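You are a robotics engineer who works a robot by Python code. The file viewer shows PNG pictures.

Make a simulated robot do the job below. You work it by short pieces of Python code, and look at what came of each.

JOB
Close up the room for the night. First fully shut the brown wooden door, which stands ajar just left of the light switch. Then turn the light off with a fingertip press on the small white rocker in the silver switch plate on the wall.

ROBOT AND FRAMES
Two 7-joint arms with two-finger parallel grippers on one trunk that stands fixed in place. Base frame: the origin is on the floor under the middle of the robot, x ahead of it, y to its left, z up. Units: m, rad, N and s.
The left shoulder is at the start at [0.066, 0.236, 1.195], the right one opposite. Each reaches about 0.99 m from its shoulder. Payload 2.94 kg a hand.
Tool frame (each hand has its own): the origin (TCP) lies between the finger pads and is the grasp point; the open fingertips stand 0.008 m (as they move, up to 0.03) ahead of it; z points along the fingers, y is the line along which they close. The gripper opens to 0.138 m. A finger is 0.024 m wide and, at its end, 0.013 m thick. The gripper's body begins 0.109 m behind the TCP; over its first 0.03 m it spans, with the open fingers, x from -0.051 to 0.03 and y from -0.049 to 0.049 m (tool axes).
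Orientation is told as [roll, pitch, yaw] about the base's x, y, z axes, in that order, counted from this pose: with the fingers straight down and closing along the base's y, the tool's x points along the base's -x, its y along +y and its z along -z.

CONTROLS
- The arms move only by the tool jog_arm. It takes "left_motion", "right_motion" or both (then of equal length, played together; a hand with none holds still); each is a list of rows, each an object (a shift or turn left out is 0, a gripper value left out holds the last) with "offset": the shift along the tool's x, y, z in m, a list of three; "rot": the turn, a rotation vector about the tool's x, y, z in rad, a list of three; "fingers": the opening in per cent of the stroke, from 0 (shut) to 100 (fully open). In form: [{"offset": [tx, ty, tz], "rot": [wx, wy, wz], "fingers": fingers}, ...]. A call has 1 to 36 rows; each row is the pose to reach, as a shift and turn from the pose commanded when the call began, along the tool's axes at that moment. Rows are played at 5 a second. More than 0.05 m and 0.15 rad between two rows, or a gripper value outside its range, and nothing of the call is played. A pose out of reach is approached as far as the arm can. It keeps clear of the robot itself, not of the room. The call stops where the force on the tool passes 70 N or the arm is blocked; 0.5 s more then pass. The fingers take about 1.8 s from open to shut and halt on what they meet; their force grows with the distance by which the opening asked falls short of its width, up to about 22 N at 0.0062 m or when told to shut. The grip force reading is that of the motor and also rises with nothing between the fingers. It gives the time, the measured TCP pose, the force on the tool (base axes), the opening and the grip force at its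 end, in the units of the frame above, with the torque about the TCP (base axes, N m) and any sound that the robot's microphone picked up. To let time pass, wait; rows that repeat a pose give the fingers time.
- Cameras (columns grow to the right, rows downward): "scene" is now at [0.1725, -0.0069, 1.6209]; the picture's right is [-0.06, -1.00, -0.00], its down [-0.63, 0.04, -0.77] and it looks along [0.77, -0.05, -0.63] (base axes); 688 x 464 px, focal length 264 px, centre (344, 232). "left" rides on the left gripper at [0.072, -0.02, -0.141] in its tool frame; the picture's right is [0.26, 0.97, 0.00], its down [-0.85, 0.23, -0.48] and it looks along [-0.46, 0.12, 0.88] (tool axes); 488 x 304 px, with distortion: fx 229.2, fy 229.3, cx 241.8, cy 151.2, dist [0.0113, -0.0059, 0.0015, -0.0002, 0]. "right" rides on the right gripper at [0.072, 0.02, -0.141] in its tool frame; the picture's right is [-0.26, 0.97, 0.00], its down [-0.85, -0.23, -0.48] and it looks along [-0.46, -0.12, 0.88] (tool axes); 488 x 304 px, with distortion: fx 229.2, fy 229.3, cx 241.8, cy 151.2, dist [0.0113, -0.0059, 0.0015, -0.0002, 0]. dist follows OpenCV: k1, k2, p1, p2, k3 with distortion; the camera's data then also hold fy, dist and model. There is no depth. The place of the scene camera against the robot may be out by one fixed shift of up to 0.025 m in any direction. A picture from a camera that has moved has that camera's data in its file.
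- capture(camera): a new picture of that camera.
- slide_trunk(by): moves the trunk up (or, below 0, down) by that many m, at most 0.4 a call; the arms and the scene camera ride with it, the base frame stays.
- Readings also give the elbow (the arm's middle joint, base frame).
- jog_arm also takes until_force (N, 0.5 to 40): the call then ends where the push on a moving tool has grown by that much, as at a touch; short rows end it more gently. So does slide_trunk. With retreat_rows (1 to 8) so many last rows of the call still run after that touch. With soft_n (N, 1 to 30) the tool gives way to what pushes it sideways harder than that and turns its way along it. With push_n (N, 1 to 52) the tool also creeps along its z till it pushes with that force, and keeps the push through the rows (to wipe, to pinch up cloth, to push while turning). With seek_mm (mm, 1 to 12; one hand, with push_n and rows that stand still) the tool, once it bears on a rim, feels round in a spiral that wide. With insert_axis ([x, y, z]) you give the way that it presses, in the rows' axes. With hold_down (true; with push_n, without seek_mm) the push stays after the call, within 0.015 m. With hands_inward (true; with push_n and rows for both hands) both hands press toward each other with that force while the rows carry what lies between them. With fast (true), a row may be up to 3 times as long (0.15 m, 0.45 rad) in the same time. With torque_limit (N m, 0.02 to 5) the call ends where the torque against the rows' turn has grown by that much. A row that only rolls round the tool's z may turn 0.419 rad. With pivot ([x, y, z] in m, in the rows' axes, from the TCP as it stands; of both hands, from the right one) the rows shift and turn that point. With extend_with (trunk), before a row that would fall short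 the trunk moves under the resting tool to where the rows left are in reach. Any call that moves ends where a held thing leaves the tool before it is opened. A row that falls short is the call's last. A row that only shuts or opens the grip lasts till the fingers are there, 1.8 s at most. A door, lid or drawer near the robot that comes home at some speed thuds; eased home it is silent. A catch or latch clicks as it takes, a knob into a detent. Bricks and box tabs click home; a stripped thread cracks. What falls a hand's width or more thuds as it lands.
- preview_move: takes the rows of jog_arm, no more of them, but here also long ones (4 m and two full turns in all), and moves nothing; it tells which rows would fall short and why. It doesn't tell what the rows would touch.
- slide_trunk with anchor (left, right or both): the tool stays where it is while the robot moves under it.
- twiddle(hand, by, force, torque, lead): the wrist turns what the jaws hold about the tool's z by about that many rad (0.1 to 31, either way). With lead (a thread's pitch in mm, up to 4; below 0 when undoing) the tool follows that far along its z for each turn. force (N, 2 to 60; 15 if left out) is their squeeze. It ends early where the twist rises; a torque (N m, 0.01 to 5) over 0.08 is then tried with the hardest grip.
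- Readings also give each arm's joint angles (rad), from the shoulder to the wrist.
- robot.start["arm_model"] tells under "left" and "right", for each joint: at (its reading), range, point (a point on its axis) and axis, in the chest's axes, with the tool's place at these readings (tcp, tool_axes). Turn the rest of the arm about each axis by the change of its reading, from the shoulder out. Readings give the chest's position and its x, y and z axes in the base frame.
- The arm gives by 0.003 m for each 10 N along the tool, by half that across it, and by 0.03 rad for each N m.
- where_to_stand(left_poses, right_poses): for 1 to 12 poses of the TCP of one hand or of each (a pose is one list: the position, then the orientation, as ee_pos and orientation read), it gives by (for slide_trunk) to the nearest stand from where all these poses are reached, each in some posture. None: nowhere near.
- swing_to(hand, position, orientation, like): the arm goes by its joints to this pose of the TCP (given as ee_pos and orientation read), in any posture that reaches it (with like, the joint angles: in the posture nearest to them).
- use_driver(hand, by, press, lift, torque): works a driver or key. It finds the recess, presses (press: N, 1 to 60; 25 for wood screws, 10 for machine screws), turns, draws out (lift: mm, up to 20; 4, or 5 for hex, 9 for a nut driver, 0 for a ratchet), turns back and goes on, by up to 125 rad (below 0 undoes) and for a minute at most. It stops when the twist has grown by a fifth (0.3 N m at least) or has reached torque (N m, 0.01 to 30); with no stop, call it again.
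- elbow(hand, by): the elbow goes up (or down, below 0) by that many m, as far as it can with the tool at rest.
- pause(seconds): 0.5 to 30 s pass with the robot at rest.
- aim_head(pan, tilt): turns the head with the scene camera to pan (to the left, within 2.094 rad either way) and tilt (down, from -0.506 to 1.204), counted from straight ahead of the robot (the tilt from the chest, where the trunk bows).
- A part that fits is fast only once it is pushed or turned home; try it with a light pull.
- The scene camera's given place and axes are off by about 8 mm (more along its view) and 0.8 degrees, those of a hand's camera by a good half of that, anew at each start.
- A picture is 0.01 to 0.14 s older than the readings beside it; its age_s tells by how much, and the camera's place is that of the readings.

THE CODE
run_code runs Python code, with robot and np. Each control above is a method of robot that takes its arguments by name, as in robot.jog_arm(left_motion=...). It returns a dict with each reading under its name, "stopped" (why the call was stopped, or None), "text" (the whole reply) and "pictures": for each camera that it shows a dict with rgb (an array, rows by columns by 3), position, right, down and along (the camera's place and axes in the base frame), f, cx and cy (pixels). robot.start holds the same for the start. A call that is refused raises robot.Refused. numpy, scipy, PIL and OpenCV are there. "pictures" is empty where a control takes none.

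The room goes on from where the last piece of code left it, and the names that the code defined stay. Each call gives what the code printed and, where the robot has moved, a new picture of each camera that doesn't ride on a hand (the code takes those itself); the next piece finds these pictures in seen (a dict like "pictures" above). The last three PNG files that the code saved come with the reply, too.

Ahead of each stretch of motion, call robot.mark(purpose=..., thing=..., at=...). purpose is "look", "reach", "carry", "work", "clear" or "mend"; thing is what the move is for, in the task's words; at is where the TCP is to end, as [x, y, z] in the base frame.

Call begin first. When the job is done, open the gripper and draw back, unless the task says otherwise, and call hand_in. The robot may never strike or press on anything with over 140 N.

Request:
begin()

```text
The code runs in /workdir/runs/start0.
clock: 0.0
left_ee_pos: [0.4242, 0.0845, 1.4565]
left_orientation: [0.0, 0.0, -0.001]
left_ft_force: [0.4, 0.3, -0.2]
left_moment: [0.02, -0.02, 0.04]
left_gripper_width: 0.138
left_grasp_force: 0.2
left_joint angles: [2.902, 0.81, -2.255, 1.028, -0.415, 2.011, -2.56]
left_elbow: [0.2012, 0.2933, 1.5408]
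right_ee_pos: [0.4685, -0.2839, 1.4092]
right_orientation: [0.0, 0.001, 0.0]
right_ft_force: [0.7, -0.4, -0.2]
right_moment: [0.02, 0.02, -0.04]
right_gripper_width: 0.138
right_grasp_force: 0.1
right_joint angles: [2.852, 1.154, -2.325, 1.131, -0.712, 2.011, -2.833]
right_elbow: [0.1928, -0.4187, 1.4973]
trunk travel left (down, up): [-0.327, 0.407]
chest position: [0.0373, 0.0003, 1.1558]
chest axes: [[0.9949, 0.0, -0.1012], [0.0, 1.0, 0.0001], [0.1012, -0.0001, 0.9949]]
head pan, tilt: [-0.059, 0.686]
at 0 s; pictures: scene
```

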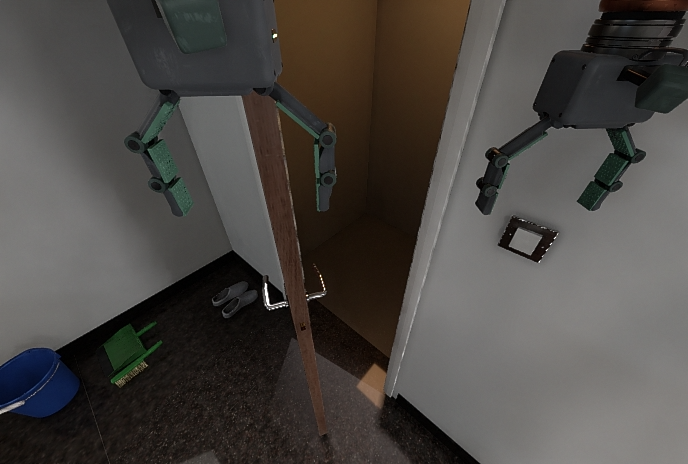

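```python
from PIL import Image
import cv2
print(robot.start.keys())
print(robot.start['arm_model'])
def save(p,name,scale=2):
    im=Image.fromarray(p['rgb']); im=im.resize((im.width*scale,im.height*scale),Image.LANCZOS); im.save(name)
P={}
for c in ['scene','left','right']:
    r=robot.capture(camera=c)
    P[c]=r['pictures'][c]
    print(c,{k:v for k,v in P[c].items() if k!='rgb'})
    save(P[c],c+'0.png')
```

```text
dict_keys(['stopped', 'text', 'clock', 'left_ee_pos', 'left_orientation', 'left_ft_force', 'left_moment', 'left_gripper_width', 'left_grasp_force', 'left_joint angles', 'left_elbow', 'right_ee_pos', 'right_orientation', 'right_ft_force', 'right_moment', 'right_gripper_width', 'right_grasp_force', 'right_joint angles', 'right_elbow', 'trunk travel left (down, up)', 'chest position', 'chest axes', 'head pan, tilt', 'pictures', 'arm_model'])
{'left': {'at': [2.90231, 0.80913, -2.25566, 1.02748, -0.41556, 2.00992, -2.56057], 'range': [[-1.15192, 2.96706], [-0.40143, 2.56563], [-2.56563, 2.56563], [0.03491, 2.51327], [-2.86234, 2.86234], [-2.00713, 2.00713], [-3.00197, 3.00197]], 'point': [[0.0197, 0.1751, 0.0001], [0.0248, 0.2363, 0.0412], [0.0481, 0.2605, 0.1485], [0.1245, 0.2943, 0.3988], [0.1971, 0.2569, 0.4799], [0.3281, 0.0854, 0.5938], [0.3336, 0.0854, 0.539]], 'axis': [[0.0001, -0.9554, -0.2954], [-0.9716, -0.07, 0.2262], [-0.2067, -0.215, -0.9545], [0.6794, 0.6705, -0.2982], [-0.7095, 0.4967, -0.4999], [0.5461, 0.8359, 0.0554], [-0.1015, 0.0004, 0.9948]], 'slides': [False, False, False, False, False, False, False], 'tcp': [0.3541, 0.0853, 0.3381], 'tool_axes': [[-0.9948, -0.0001, -0.1015], [0.0, 1.0, -0.0004], [0.1015, -0.0004, -0.9948]]}, 'right': {'at': [2.85222, 1.15436, -2.32408, 1.13045, -0.71157, 2.00992, -2.83267], 'range': [[-1.15192, 2.96706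], [-0.40143, 2.56563], [-2.56563, 2.56563], [0.03491, 2.51327], [-2.86234, 2.86234], [-2.00713, 2.00713], [-3.00197, 3.00197]], 'point': [[0.0197, -0.1748, 0.0001], [0.0259, -0.2361, 0.041], [0.0469, -0.2961, 0.1336], [0.1217, -0.4185, 0.3552], [0.2062, -0.4109, 0.4329], [0.3779, -0.2839, 0.5509], [0.3834, -0.2839, 0.4961]], 'axis': [[-0.0001, -0.9553, 0.2957], [0.9585, -0.0844, -0.2724], [0.1872, -0.5343, 0.8243], [-0.5521, 0.6368, 0.5382], [0.8148, 0.2751, 0.5104], [-0.3025, 0.9527, -0.0305], [0.1012, 0.0003, -0.9949]], 'slides': [False, False, False, False, False, False, False], 'tcp': [0.4039, -0.2838, 0.2952], 'tool_axes': [[-0.9949, -0.0001, -0.1012], [-0.0001, 1.0, 0.0003], [0.1012, 0.0003, -0.9949]]}}
scene {'position': array([ 0.1725, -0.0069,  1.6209]), 'right': array([-5.950e-02, -9.982e-01, -1.000e-04]), 'down': array([-0.6321,  0.0378, -0.774 ]), 'along': array([ 0.7726, -0.046 , -0.6332]), 'f': 264.1, 'cx': 344.0, 'cy': 232.0, 'age_s': 0.038}
left {'position': array([0.3512, 0.065 , 1.597 ]), 'right': array([-2.632e-01,  9.648e-01, -8.000e-04]), 'down': array([0.8482, 0.2317, 0.4761]), 'along': array([ 0.4595,  0.1246, -0.8794]), 'f': 229.2, 'cx': 241.8, 'cy': 151.2, 'fy': 229.3, 'dist': array([ 0.0113, -0.0059,  0.0015, -0.0002,  0.    ]), 'model': 'radial', 'age_s': 0.051}
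right {'position': array([ 0.3977, -0.2647,  1.5499]), 'right': array([2.620e-01, 9.651e-01, 2.000e-04]), 'down': array([ 0.8486, -0.2305,  0.4761]), 'along': array([ 0.4595, -0.1245, -0.8794]), 'f': 229.2, 'cx': 241.8, 'cy': 151.2, 'fy': 229.3, 'dist': array([ 0.0113, -0.0059,  0.0015, -0.0002,  0.    ]), 'model': 'radial', 'age_s': 0.026}
at 0 s; pictures: scene0.png, left0.png, right0.png
```

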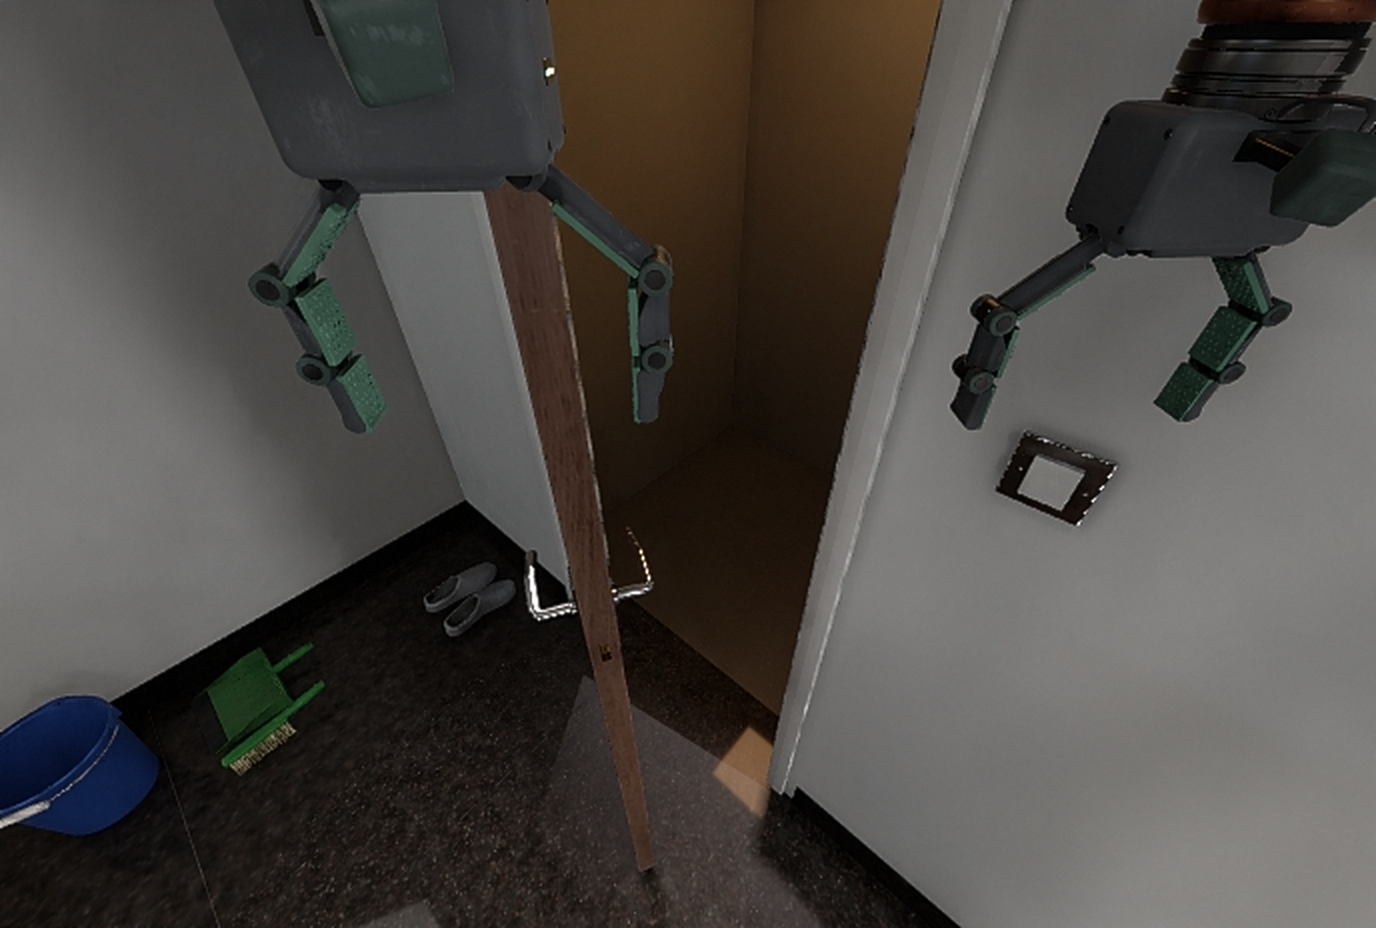

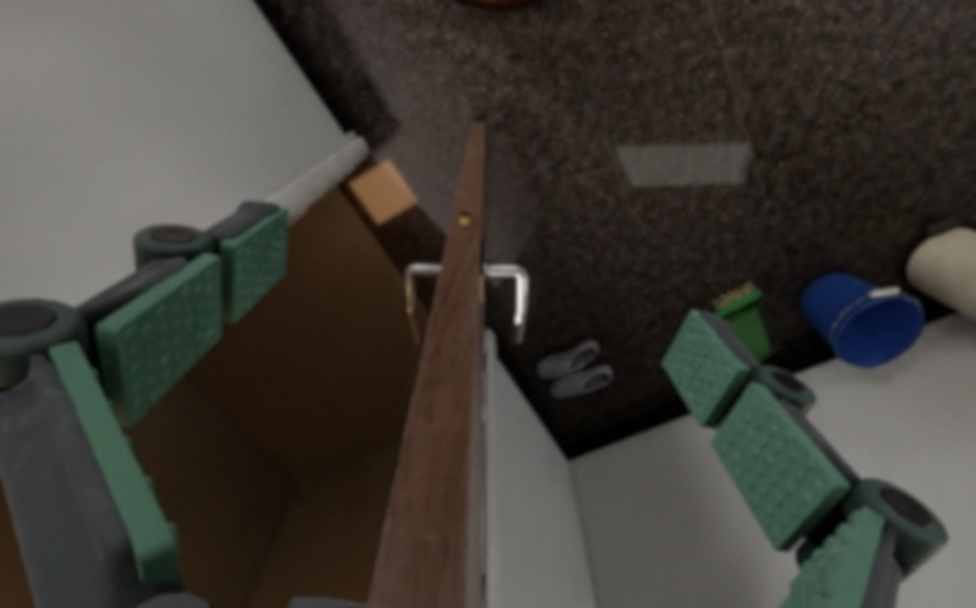

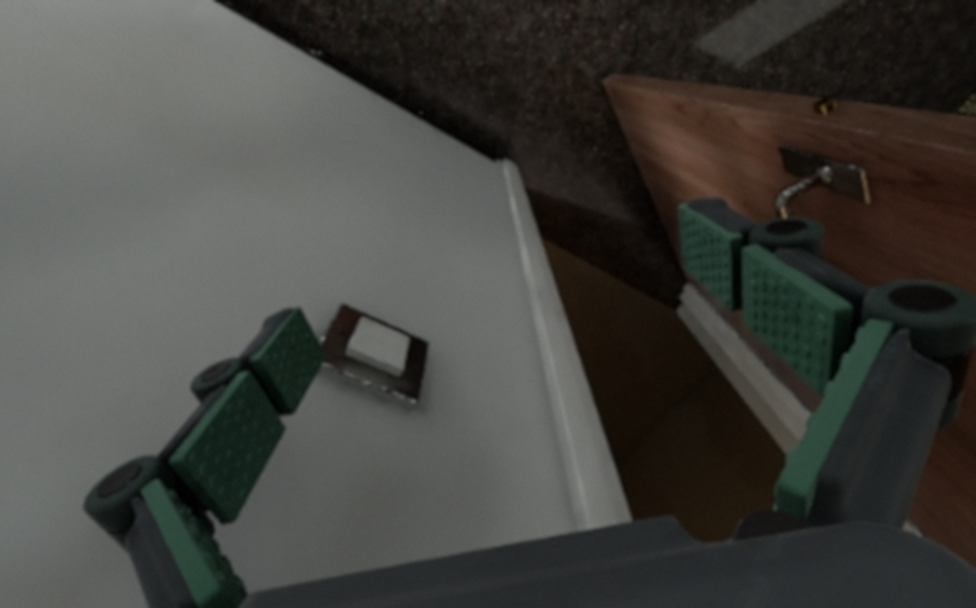

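```python
def ray(p,u,v):
    if 'dist' in p:
        K=np.array([[p['f'],0,p['cx']],[0,p['fy'],p['cy']],[0,0,1]])
        x,y=cv2.undistortPoints(np.array([[[u,v]]],float),K,np.array(p['dist'],float))[0,0]
    else:
        x=(u-p['cx'])/p['f']; y=(v-p['cy'])/p['f']
    d=p['along']+x*p['right']+y*p['down']
    return np.array(p['position']),d/np.linalg.norm(d)
def onz(p,u,v,z=0):
    o,d=ray(p,u,v); return o+d*(z-o[2])/d[2]
def tri(*obs):
    A=np.zeros((3,3));b=np.zeros(3);R=[ray(*o) for o in obs]
    for o,d in R:
        M=np.eye(3)-np.outer(d,d);A+=M;b+=M@o
    X=np.linalg.solve(A,b)
    return X,[round(float(np.linalg.norm(np.cross(X-o,d))),4) for o,d in R]
def proj(p,X):
    d=np.array(X)-p['position']; c=np.array([d@p['right'],d@p['down'],d@p['along']])
    if 'dist' in p:
        K=np.array([[p['f'],0,p['cx']],[0,p['fy'],p['cy']],[0,0,1]])
        return cv2.projectPoints(c[None],np.zeros(3),np.zeros(3),K,np.array(p['dist'],float))[0][0,0]
    return np.array([p['cx']+p['f']*c[0]/c[2],p['cy']+p['f']*c[1]/c[2]])
def crop(p,box,name,s=6,gam=0.7,grid=10):
    x0,y0,x1,y1=box
    a=p['rgb'][y0:y1,x0:x1].astype(float)/255
    a=(a**gam*255).astype(np.uint8)
    a=cv2.resize(a,None,fx=s,fy=s,interpolation=cv2.INTER_CUBIC)
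    for x in range((x0//grid+1)*grid,x1,grid):
        X=int((x-x0+.5)*s); cv2.line(a,(X,0),(X,8),(255,255,0),1); cv2.putText(a,str(x),(X-12,20),0,0.35,(255,255,0),1)
    for y in range((y0//grid+1)*grid,y1,grid):
        Y=int((y-y0+.5)*s); cv2.line(a,(0,Y),(8,Y),(255,255,0),1); cv2.putText(a,str(y),(10,Y+4),0,0.35,(255,255,0),1)
    Image.fromarray(a).save(name)
np.set_printoptions(precision=4,suppress=True)
S,L,R=P['scene'],P['left'],P['right']
crop(S,(220,230,420,450),'a.png',5)
crop(L,(160,40,300,240),'b.png',5)
crop(R,(230,10,470,210),'c.png',5)
for n,uv in dict(doorbot=(323,435),jamb=(391,398),wall1=(398,399),wall2=(472,463),corner=(232,257),hinge=(288,303),thr1=(310,303),thr2=(388,360)).items(): print(n,onz(S,*uv))
for n,uv in dict(doorbot=(239,61),jamb=(180,68),hinge=(245,165),corner=(282,217)).items(): print('L',n,onz(L,*uv))
for n,uv in dict(doorbot=(304,39),jamb=(254,80),hinge=(344,142)).items(): print('R',n,onz(R,*uv))
print('latch',tri((S,302.5,326.5),(L,232,109.5),(R,411.5,53)))
print('switch',tri((S,526,241),(R,189.5,173)))
print('elbow of handle', tri((S,268.5,307),(L,260.5,136)), tri((S,325,293),(L,205,135)))
print('tip of handle', tri((S,265.5,277),(L,259.5,170)))
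```

```text
doorbot [0.5572 0.0755 0.    ]
jamb [ 0.7004 -0.2963  0.    ]
wall1 [ 0.6933 -0.3335  0.    ]
wall2 [ 0.4086 -0.6214 -0.    ]
corner [1.8658 0.8671 0.    ]
hinge [1.358  0.3319 0.    ]
thr1 [1.3484 0.1716 0.    ]
thr2 [ 0.906  -0.3187  0.    ]
L doorbot [0.5443 0.0975 0.    ]
L jamb [ 0.6893 -0.2679  0.    ]
L hinge [1.3026 0.3503 0.    ]
L corner [1.7611 0.8381 0.    ]
R doorbot [0.5586 0.0835 0.    ]
R jamb [ 0.7143 -0.267   0.    ]
R hinge [1.3324 0.2777 0.    ]
latch (array([0.5467, 0.0836, 1.0024]), [0.0068, 0.0068, 0.0025])
switch (array([ 0.5502, -0.3882,  1.2756]), [0.006, 0.006])
elbow of handle (array([0.5875, 0.1722, 1.0381]), [0.0084, 0.0084]) (array([0.632 , 0.027 , 1.0242]), [0.0092, 0.0092])
tip of handle (array([0.6935, 0.2005, 1.0349]), [0.0105, 0.0105])
at 0 s; pictures: a.png, b.png, c.png
```

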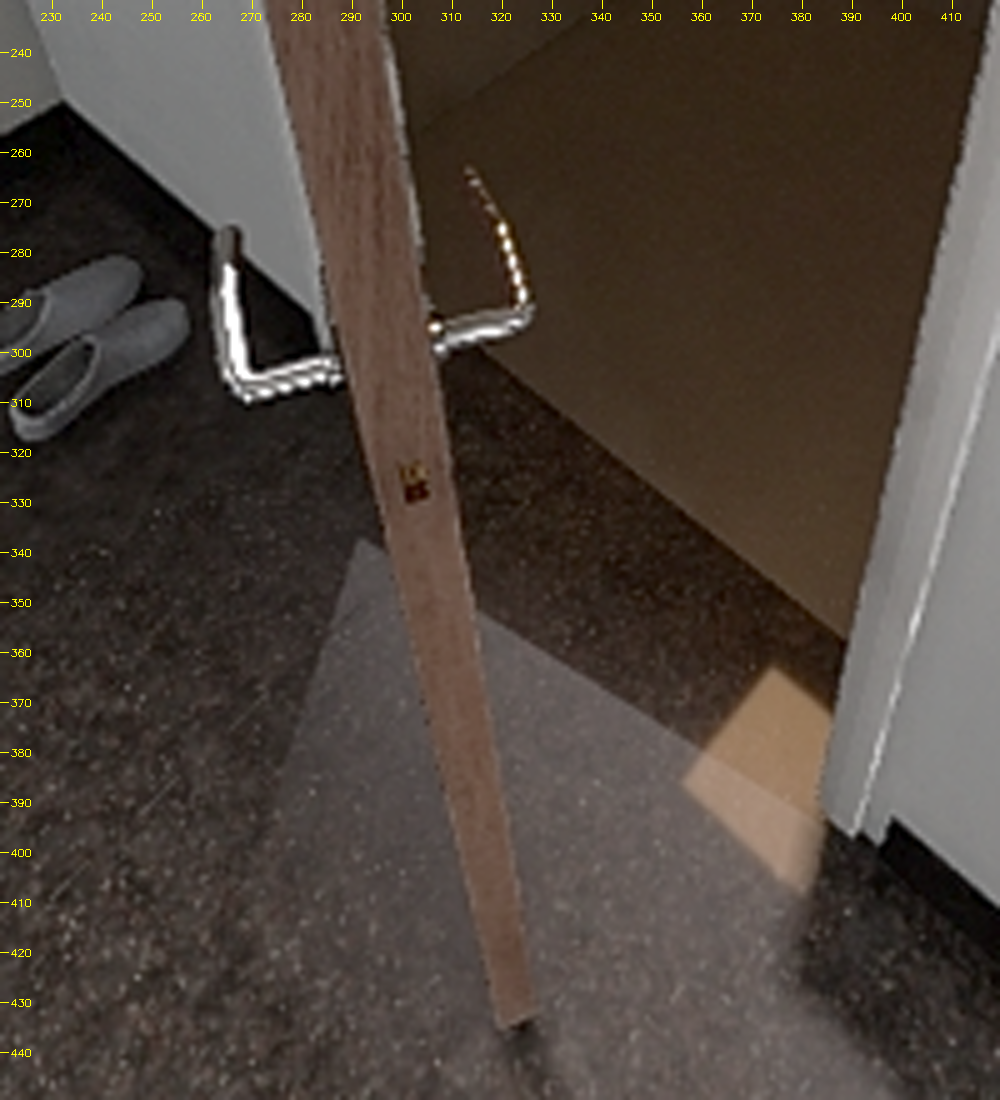

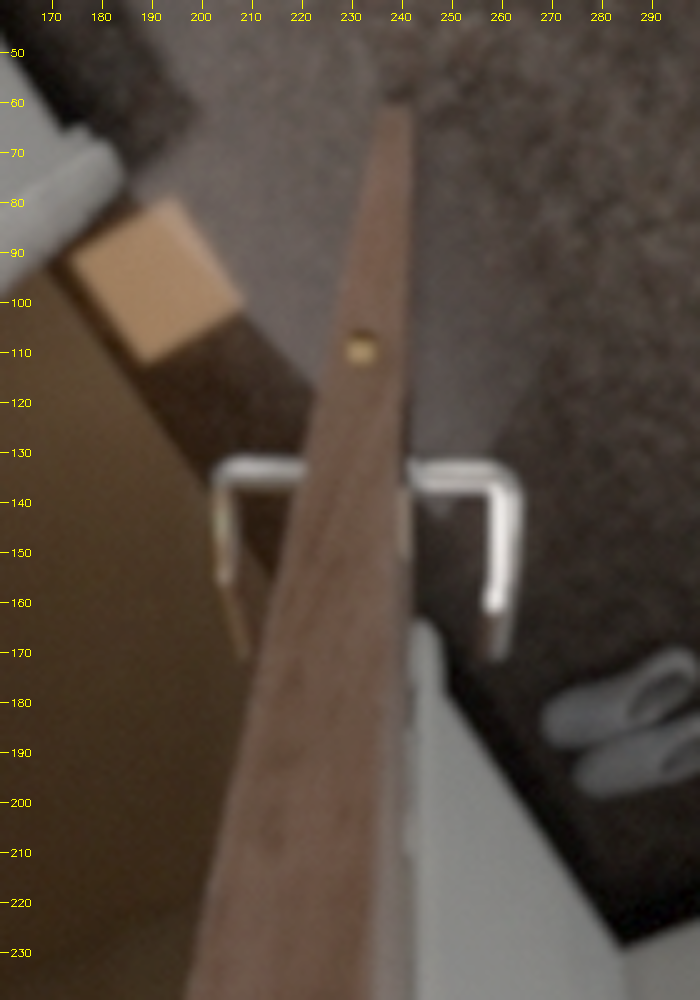

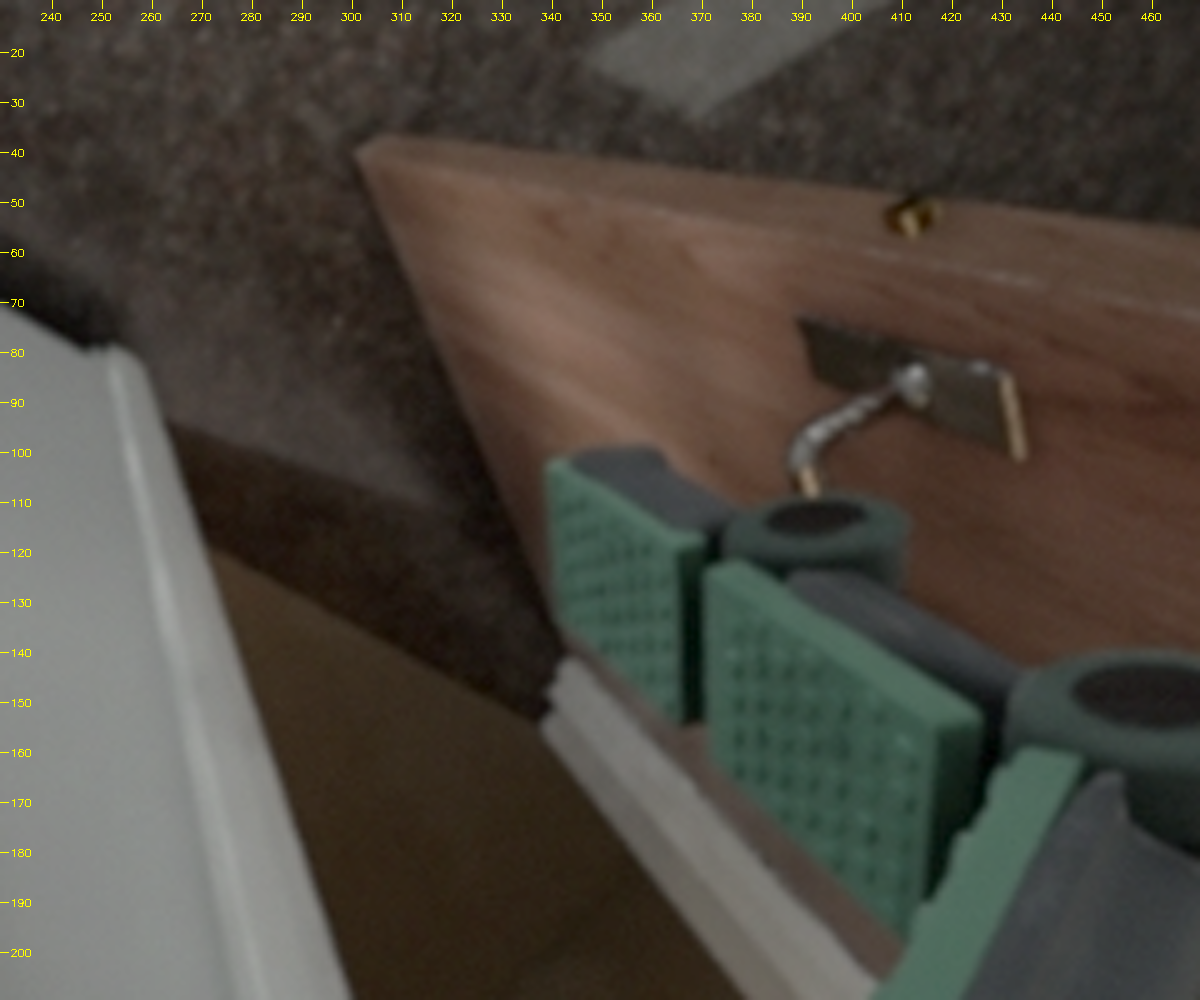

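```python
from scipy.spatial.transform import Rotation as Rot, Slerp
R0=np.diag([-1.,1,-1])
def Rm(rpy): return Rot.from_euler('xyz',rpy).as_matrix()@R0
def rpy_of(M): return Rot.from_matrix(M@R0.T).as_euler('xyz')
state=dict(robot.start)
def pose(h): return np.array(state[h+'_ee_pos']),Rm(state[h+'_orientation'])
def rows(h,traj,base=None):
    p0,M0=base if base is not None else pose(h)
    out=[]
    for p,M,f in traj:
        r={'offset':(M0.T@(np.array(p)-p0)).tolist(),'rot':Rot.from_matrix(M0.T@M).as_rotvec().tolist()}
        if f is not None: r['fingers']=float(f)
        out.append(r)
    return out
def bez(pts,t):
    pts=[np.array(p,float) for p in pts]
    while len(pts)>1: pts=[a*(1-t)+b*t for a,b in zip(pts,pts[1:])]
    return pts[0]
def ease(t): return 0.5*t+0.5*(3*t*t-2*t**3)
def steps(traj,base):
    ps=[base[0]]+[t[0] for t in traj]; Ms=[base[1]]+[t[1] for t in traj]
    return max(np.linalg.norm(a-b) for a,b in zip(ps,ps[1:])),max(Rot.from_matrix(a.T@b).magnitude() for a,b in zip(Ms,Ms[1:]))
E=np.array([0.547,0.105]); a0=np.radians(17)
u=np.array([np.cos(a0),np.sin(a0)]); n=np.array([-u[1],u[0]])
Q=E+0.14*u
pre=np.r_[Q+0.075*n,1.27]
Mp=Rm([0,-np.radians(70),-np.radians(45)])
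print(pre,Mp)
p0,M0=pose('left')
sl=Slerp([0,1],Rot.from_matrix([M0,Mp]))
N=16
trajA=[(bez([p0,[0.44,0.20,1.42],[0.56,0.27,1.29],pre],ease(i/N)),sl(ease(i/N)).as_matrix(),max(0,100-100*i/9)) for i in range(1,N+1)]
print(steps(trajA,(p0,M0)))
for t in trajA: print(t[0],t[1][:,2],round(t[2]))
print(robot.preview_move(left_motion=rows('left',trajA))['text'])
H=E+0.8*u
def rot2(a): return np.array([[np.cos(a),-np.sin(a)],[np.sin(a),np.cos(a)]])
arc=[(np.r_[H+rot2(np.radians(d))@(Q+0.025*n-H),1.27],Mp,0) for d in np.linspace(0,31,10)]
print(arc[-1][0])
print(robot.preview_move(left_motion=rows('left',trajA+arc))['text'])
crop(S,(480,200,580,280),'a.png',10)
crop(R,(140,135,240,215),'b.png',10)
```

```text
[0.659  0.2177 1.27  ] [[-0.2418  0.7071  0.6645]
 [ 0.2418  0.7071 -0.6645]
 [-0.9397  0.     -0.342 ]]
(np.float64(0.030305445280960394), 0.11092671642838065)
[0.4264 0.0971 1.4521] [ 0.0423 -0.0182 -0.9989] 89
[0.4303 0.1126 1.4454] [ 0.0956 -0.0429 -0.9945] 78
[0.4366 0.1301 1.4362] [ 0.1573 -0.0743 -0.9848] 67
[0.4457 0.1486 1.4244] [ 0.2246 -0.1121 -0.968 ] 56
[0.4577 0.1672 1.41  ] [ 0.2946 -0.156  -0.9428] 44
[0.4728 0.1848 1.3935] [ 0.3641 -0.2051 -0.9085] 33
[0.4905 0.2007 1.3756] [ 0.4304 -0.2584 -0.8649] 22
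[0.5104 0.214  1.3571] [ 0.4906 -0.3142 -0.8127] 11
[0.5318 0.2243 1.3388] [ 0.5429 -0.3709 -0.7534] 0
[0.554  0.2313 1.3218] [ 0.5858 -0.4268 -0.689 ] 0
[0.576  0.2348 1.3067] [ 0.6187 -0.4801 -0.6218] 0
[0.5971 0.2351 1.2941] [ 0.6419 -0.5293 -0.5548] 0
[0.6165 0.2327 1.2843] [ 0.6563 -0.5732 -0.4907] 0
[0.6337 0.2283 1.2772] [ 0.6635 -0.6108 -0.4322] 0
[0.6479 0.2229 1.2727] [ 0.6655 -0.6413 -0.3819] 0
[0.659  0.2177 1.27  ] [ 0.6645 -0.6645 -0.342 ] 0
left hand would fall short: row 13, 14, 15, 16 (row 13: joint 7 at its end (1 is at the shoulder); short by 0.018 m and 0.07 rad; another posture of the arm reaches the last pose; with extend_with the robot looks for a place from which the rows are in reach)
[ 0.8518 -0.1348  1.27  ]
left hand would fall short: row 13, 14, 15, 16, 17, 18, 19, 20, 21, 23, 24, 25, 26 (row 13: joint 7 at its end (1 is at the shoulder); short by 0.018 m and 0.07 rad; another posture of the arm reaches the last pose; with extend_with the robot looks for a place from which the rows are in reach)
at 0 s; pictures: scene, a.png, b.png
```

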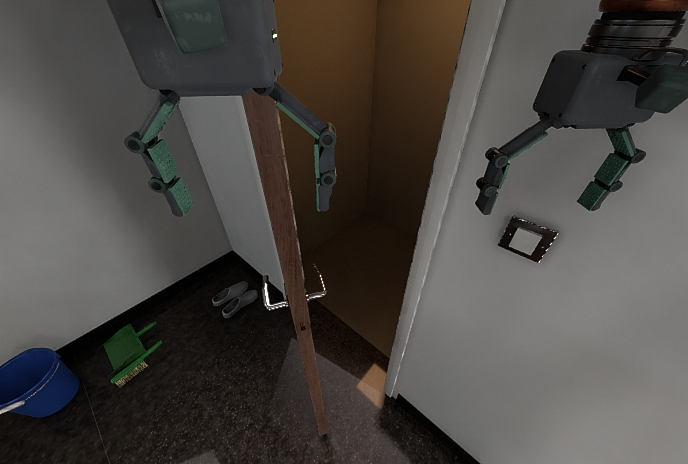

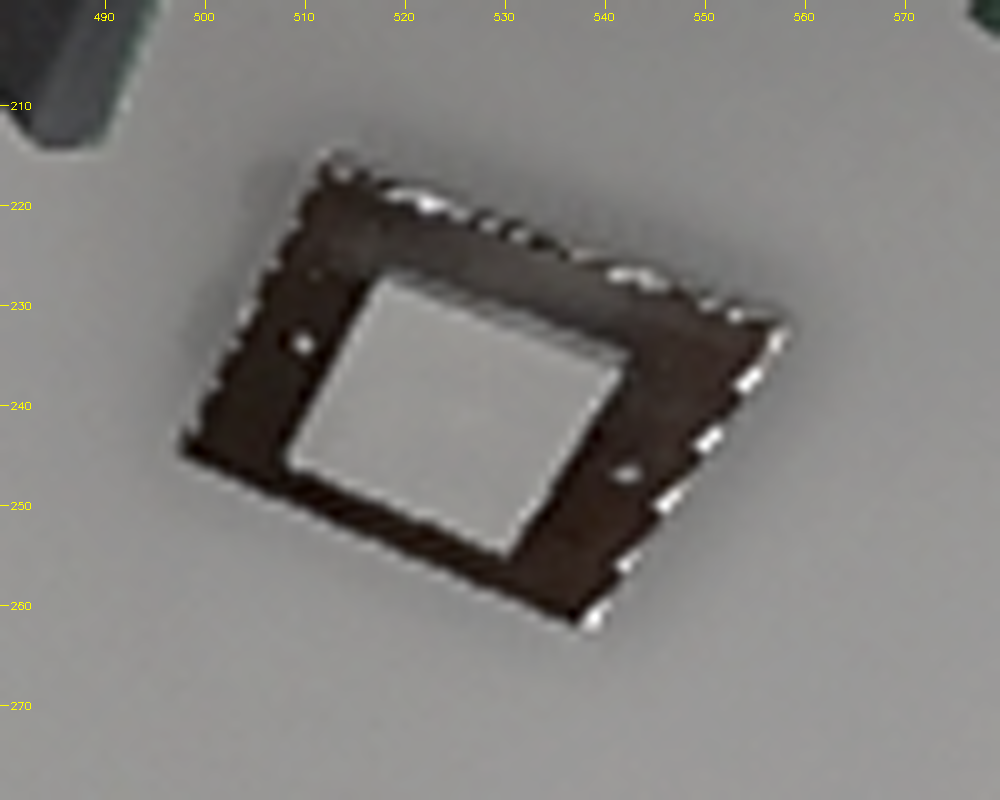

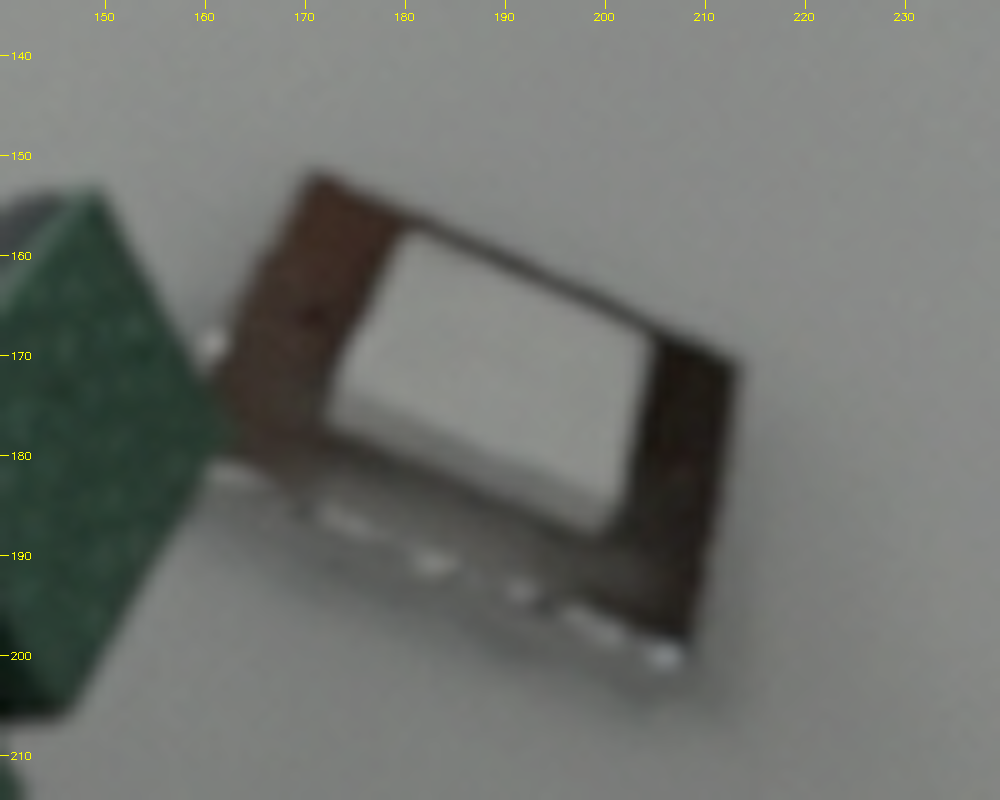

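```python
def Rz(a): return Rot.from_rotvec([0,0,a]).as_matrix()
for roll in [-30,-45,-70,-90]:
    Mp=Rm([0,-np.radians(72),-np.radians(45)])@Rz(np.radians(roll))
    sl=Slerp([0,1],Rot.from_matrix([M0,Mp]))
    trajA=[(bez([p0,[0.44,0.20,1.42],[0.56,0.27,1.29],pre],ease(i/N)),sl(ease(i/N)).as_matrix(),max(0,100-100*i/9)) for i in range(1,N+1)]
    arc=[(np.r_[H+rot2(np.radians(d))@(Q+0.025*n-H),1.27],Mp,0) for d in np.linspace(0,31,10)]
    print(roll,steps(trajA,(p0,M0)),'cam',pre+Mp@[0.072,-0.02,-0.141],'x',Mp[:,0],robot.preview_move(left_motion=rows('left',trajA+arc))['text'])
```

```text
-30 (np.float64(0.030305445280960394), 0.09967375839283829) cam [0.515  0.2862 1.2638] x [-0.5428 -0.1643 -0.8236] every row is in reach
-45 (np.float64(0.030305445280960394), 0.09786800106555207) cam [0.5101 0.2745 1.2786] x [-0.6545 -0.3455 -0.6725] every row is in reach
-70 (np.float64(0.030305445280960394), 0.10286364520956848) cam [0.5102 0.2611 1.308 ] x [-0.7392 -0.5897 -0.3253] every row is in reach
-90 (np.float64(0.030305445280960394), 0.11321352792139058) cam [0.5176 0.2572 1.3326] x [-0.7071 -0.7071 -0.    ] every row is in reach
at 0 s; pictures: scene
```

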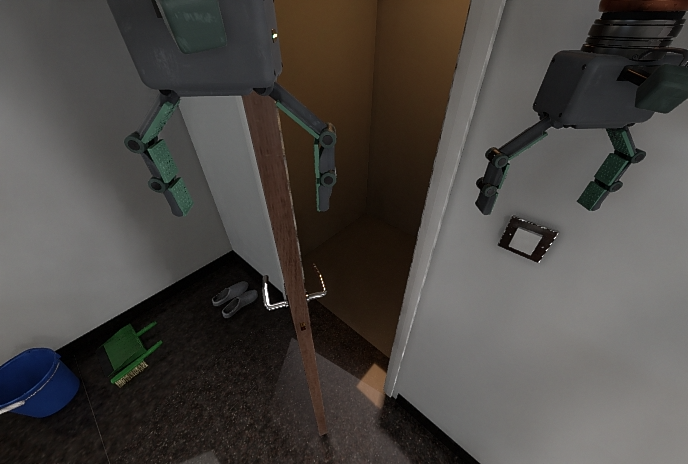

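```python
Mp=Rm([0,-np.radians(72),-np.radians(45)])@Rz(np.radians(-45))
sl=Slerp([0,1],Rot.from_matrix([M0,Mp]))
trajA=[(bez([p0,[0.44,0.20,1.42],[0.56,0.27,1.29],pre],ease(i/N)),sl(ease(i/N)).as_matrix(),max(0,100-100*i/9)) for i in range(1,N+1)]
robot.mark(purpose='reach',thing='brown wooden door',at=pre.tolist())
r=robot.jog_arm(left_motion=rows('left',trajA)); state.update(r); print(r['text'])
P1={c:robot.capture(camera=c)['pictures'][c] for c in ['scene','left','right']}
for c in P1: save(P1[c],c+'1.png')
```

```text
clock: 3.9
left_ee_pos: [0.6577, 0.2205, 1.2703]
left_orientation: [-1.142, -0.737, 0.486]
left_ft_force: [-1.0, 0.2, -0.2]
left_moment: [-0.01, -0.04, 0.02]
left_gripper_width: 0.0
left_grasp_force: 17.7
left_joint angles: [1.648, 1.665, -1.349, 1.815, -0.646, 0.45, -3.009]
left_elbow: [0.1976, 0.5816, 1.2829]
right_ee_pos: [0.4684, -0.2834, 1.4092]
right_orientation: [0.0, 0.001, 0.0]
right_ft_force: [-0.2, -0.7, 0.5]
right_moment: [0.0, 0.02, 0.02]
right_gripper_width: 0.138
right_grasp_force: 0.1
right_joint angles: [2.852, 1.155, -2.323, 1.131, -0.712, 2.011, -2.833]
right_elbow: [0.1928, -0.4187, 1.4973]
left joints allow a turn about the tool's z of: [0.0, -6.283]
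trunk travel left (down, up): [-0.327, 0.407]
chest position: [0.0374, 0.0006, 1.1557]
chest axes: [[0.9949, 0.0001, -0.1012], [-0.0001, 1.0, -0.0001], [0.1012, 0.0001, 0.9949]]
head pan, tilt: [-0.059, 0.686]
at 4 s; pictures: scene, scene1.png, left1.png, right1.png
```

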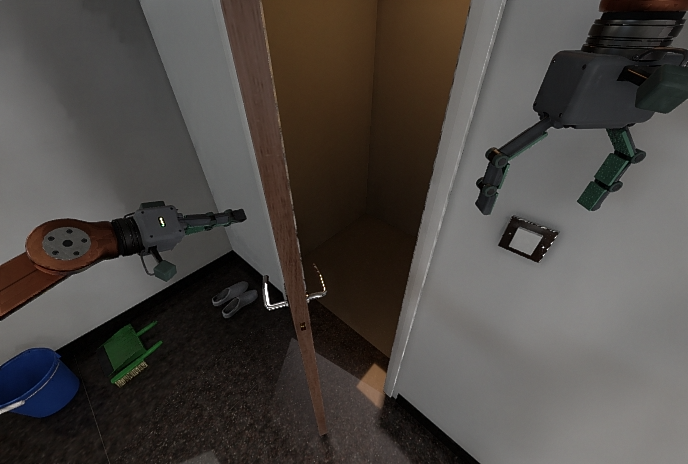

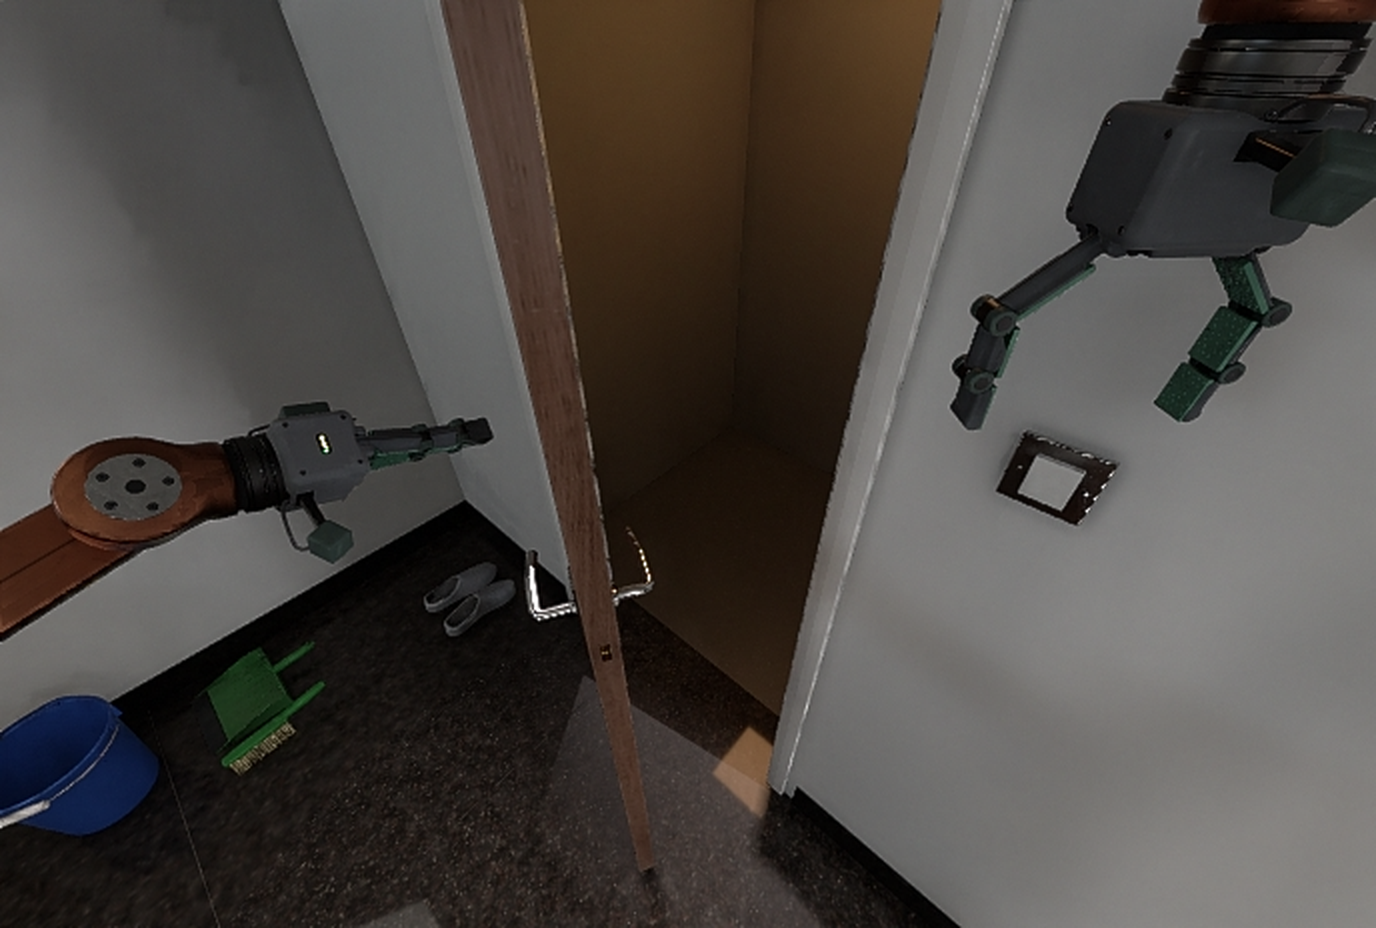

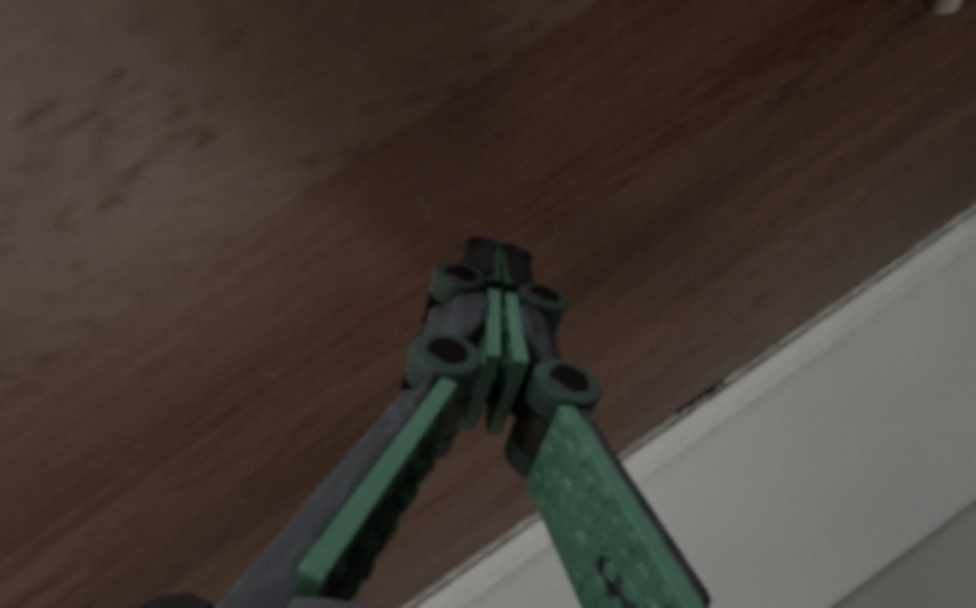

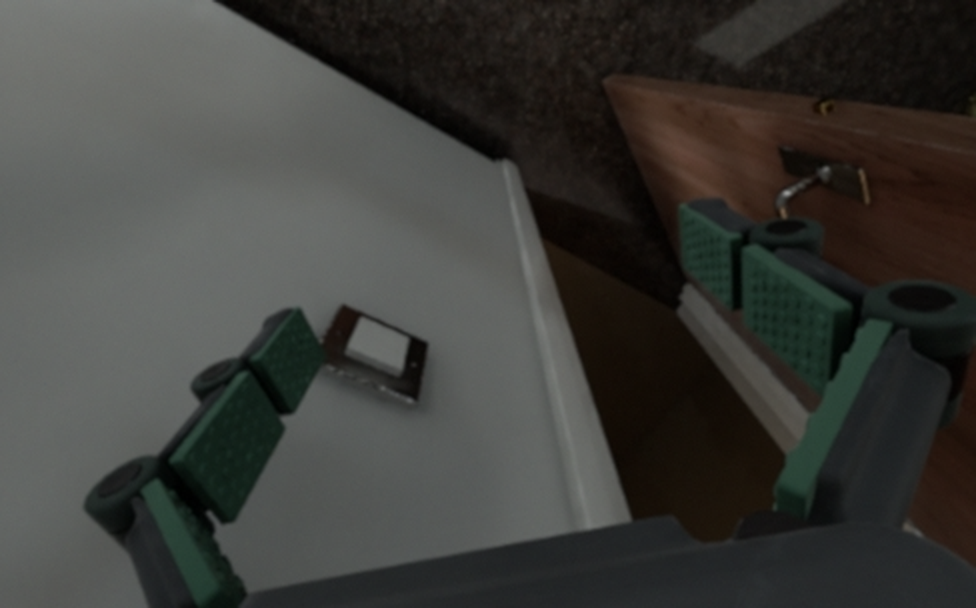

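```python
p1,M1=pose('left')
Mq=Mp@Rz(np.radians(-18))
def arcpt(d): return np.r_[H+rot2(np.radians(d))@(Q+0.025*n-H),1.27]
ds=np.cumsum([0.9,0.9,0.8,0.7,0.6,0.6,0.7,0.9,1.1,1.3,1.4,1.5,1.5,1.5,1.5,1.5,1.5,1.4,1.3,1.2,1.1,1.0,0.8,0.7,0.5,0.4])-4.4
print(ds[-1],arcpt(-4.4),p1)
sl=Slerp([0,1],Rot.from_matrix([M1,Mq]))
e0=p1-arcpt(-4.4)
trajB=[(arcpt(d)+e0*max(0,1-(i+1)/4),sl(min(1,(i+1)/4)).as_matrix(),None) for i,d in enumerate(ds)]
print(steps(trajB,(p1,M1)))
t=robot.preview_move(left_motion=rows('left',trajB))['text']; print(t)
if 'every row is in reach' in t:
    robot.mark(purpose='work',thing='brown wooden door',at=trajB[-1][0].tolist())
    r=robot.jog_arm(left_motion=rows('left',trajB)); state.update(r); print(r['text'])
    P2={c:robot.capture(camera=c)['pictures'][c] for c in ['scene','left','right']}
    for c in P2: save(P2[c],c+'2.png')
```

```text
22.9 [0.6625 0.2193 1.27  ] [0.6577 0.2205 1.2703]
(np.float64(0.017290657161457303), 0.07838534395039651)
every row is in reach
clock: 10.2
left_ee_pos: [0.7903, -0.0678, 1.2694]
left_orientation: [-1.221, -0.443, 0.627]
left_ft_force: [-0.1, 0.4, 0.6]
left_moment: [0.02, 0.02, -0.03]
left_gripper_width: 0.0
left_grasp_force: 17.5
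left_joint angles: [2.033, 0.894, -1.686, 1.306, -0.99, 0.274, -2.142]
left_elbow: [0.394, 0.3714, 1.3415]
right_ee_pos: [0.4685, -0.2837, 1.409]
right_orientation: [0.0, 0.001, 0.0]
right_ft_force: [1.2, 0.3, -0.5]
right_moment: [0.05, -0.01, 0.04]
right_gripper_width: 0.138
right_grasp_force: 0.0
right_joint angles: [2.854, 1.154, -2.323, 1.129, -0.712, 2.012, -2.833]
right_elbow: [0.1948, -0.4197, 1.496]
left joints allow a turn about the tool's z of: [1.047, -6.283]
trunk travel left (down, up): [-0.327, 0.407]
chest position: [0.0371, -0.0005, 1.1543]
chest axes: [[0.9948, 0.0, -0.1018], [0.0, 1.0, 0.0001], [0.1018, -0.0001, 0.9948]]
head pan, tilt: [-0.059, 0.686]
at 10 s; pictures: scene, scene2.png, left2.png, right2.png
```

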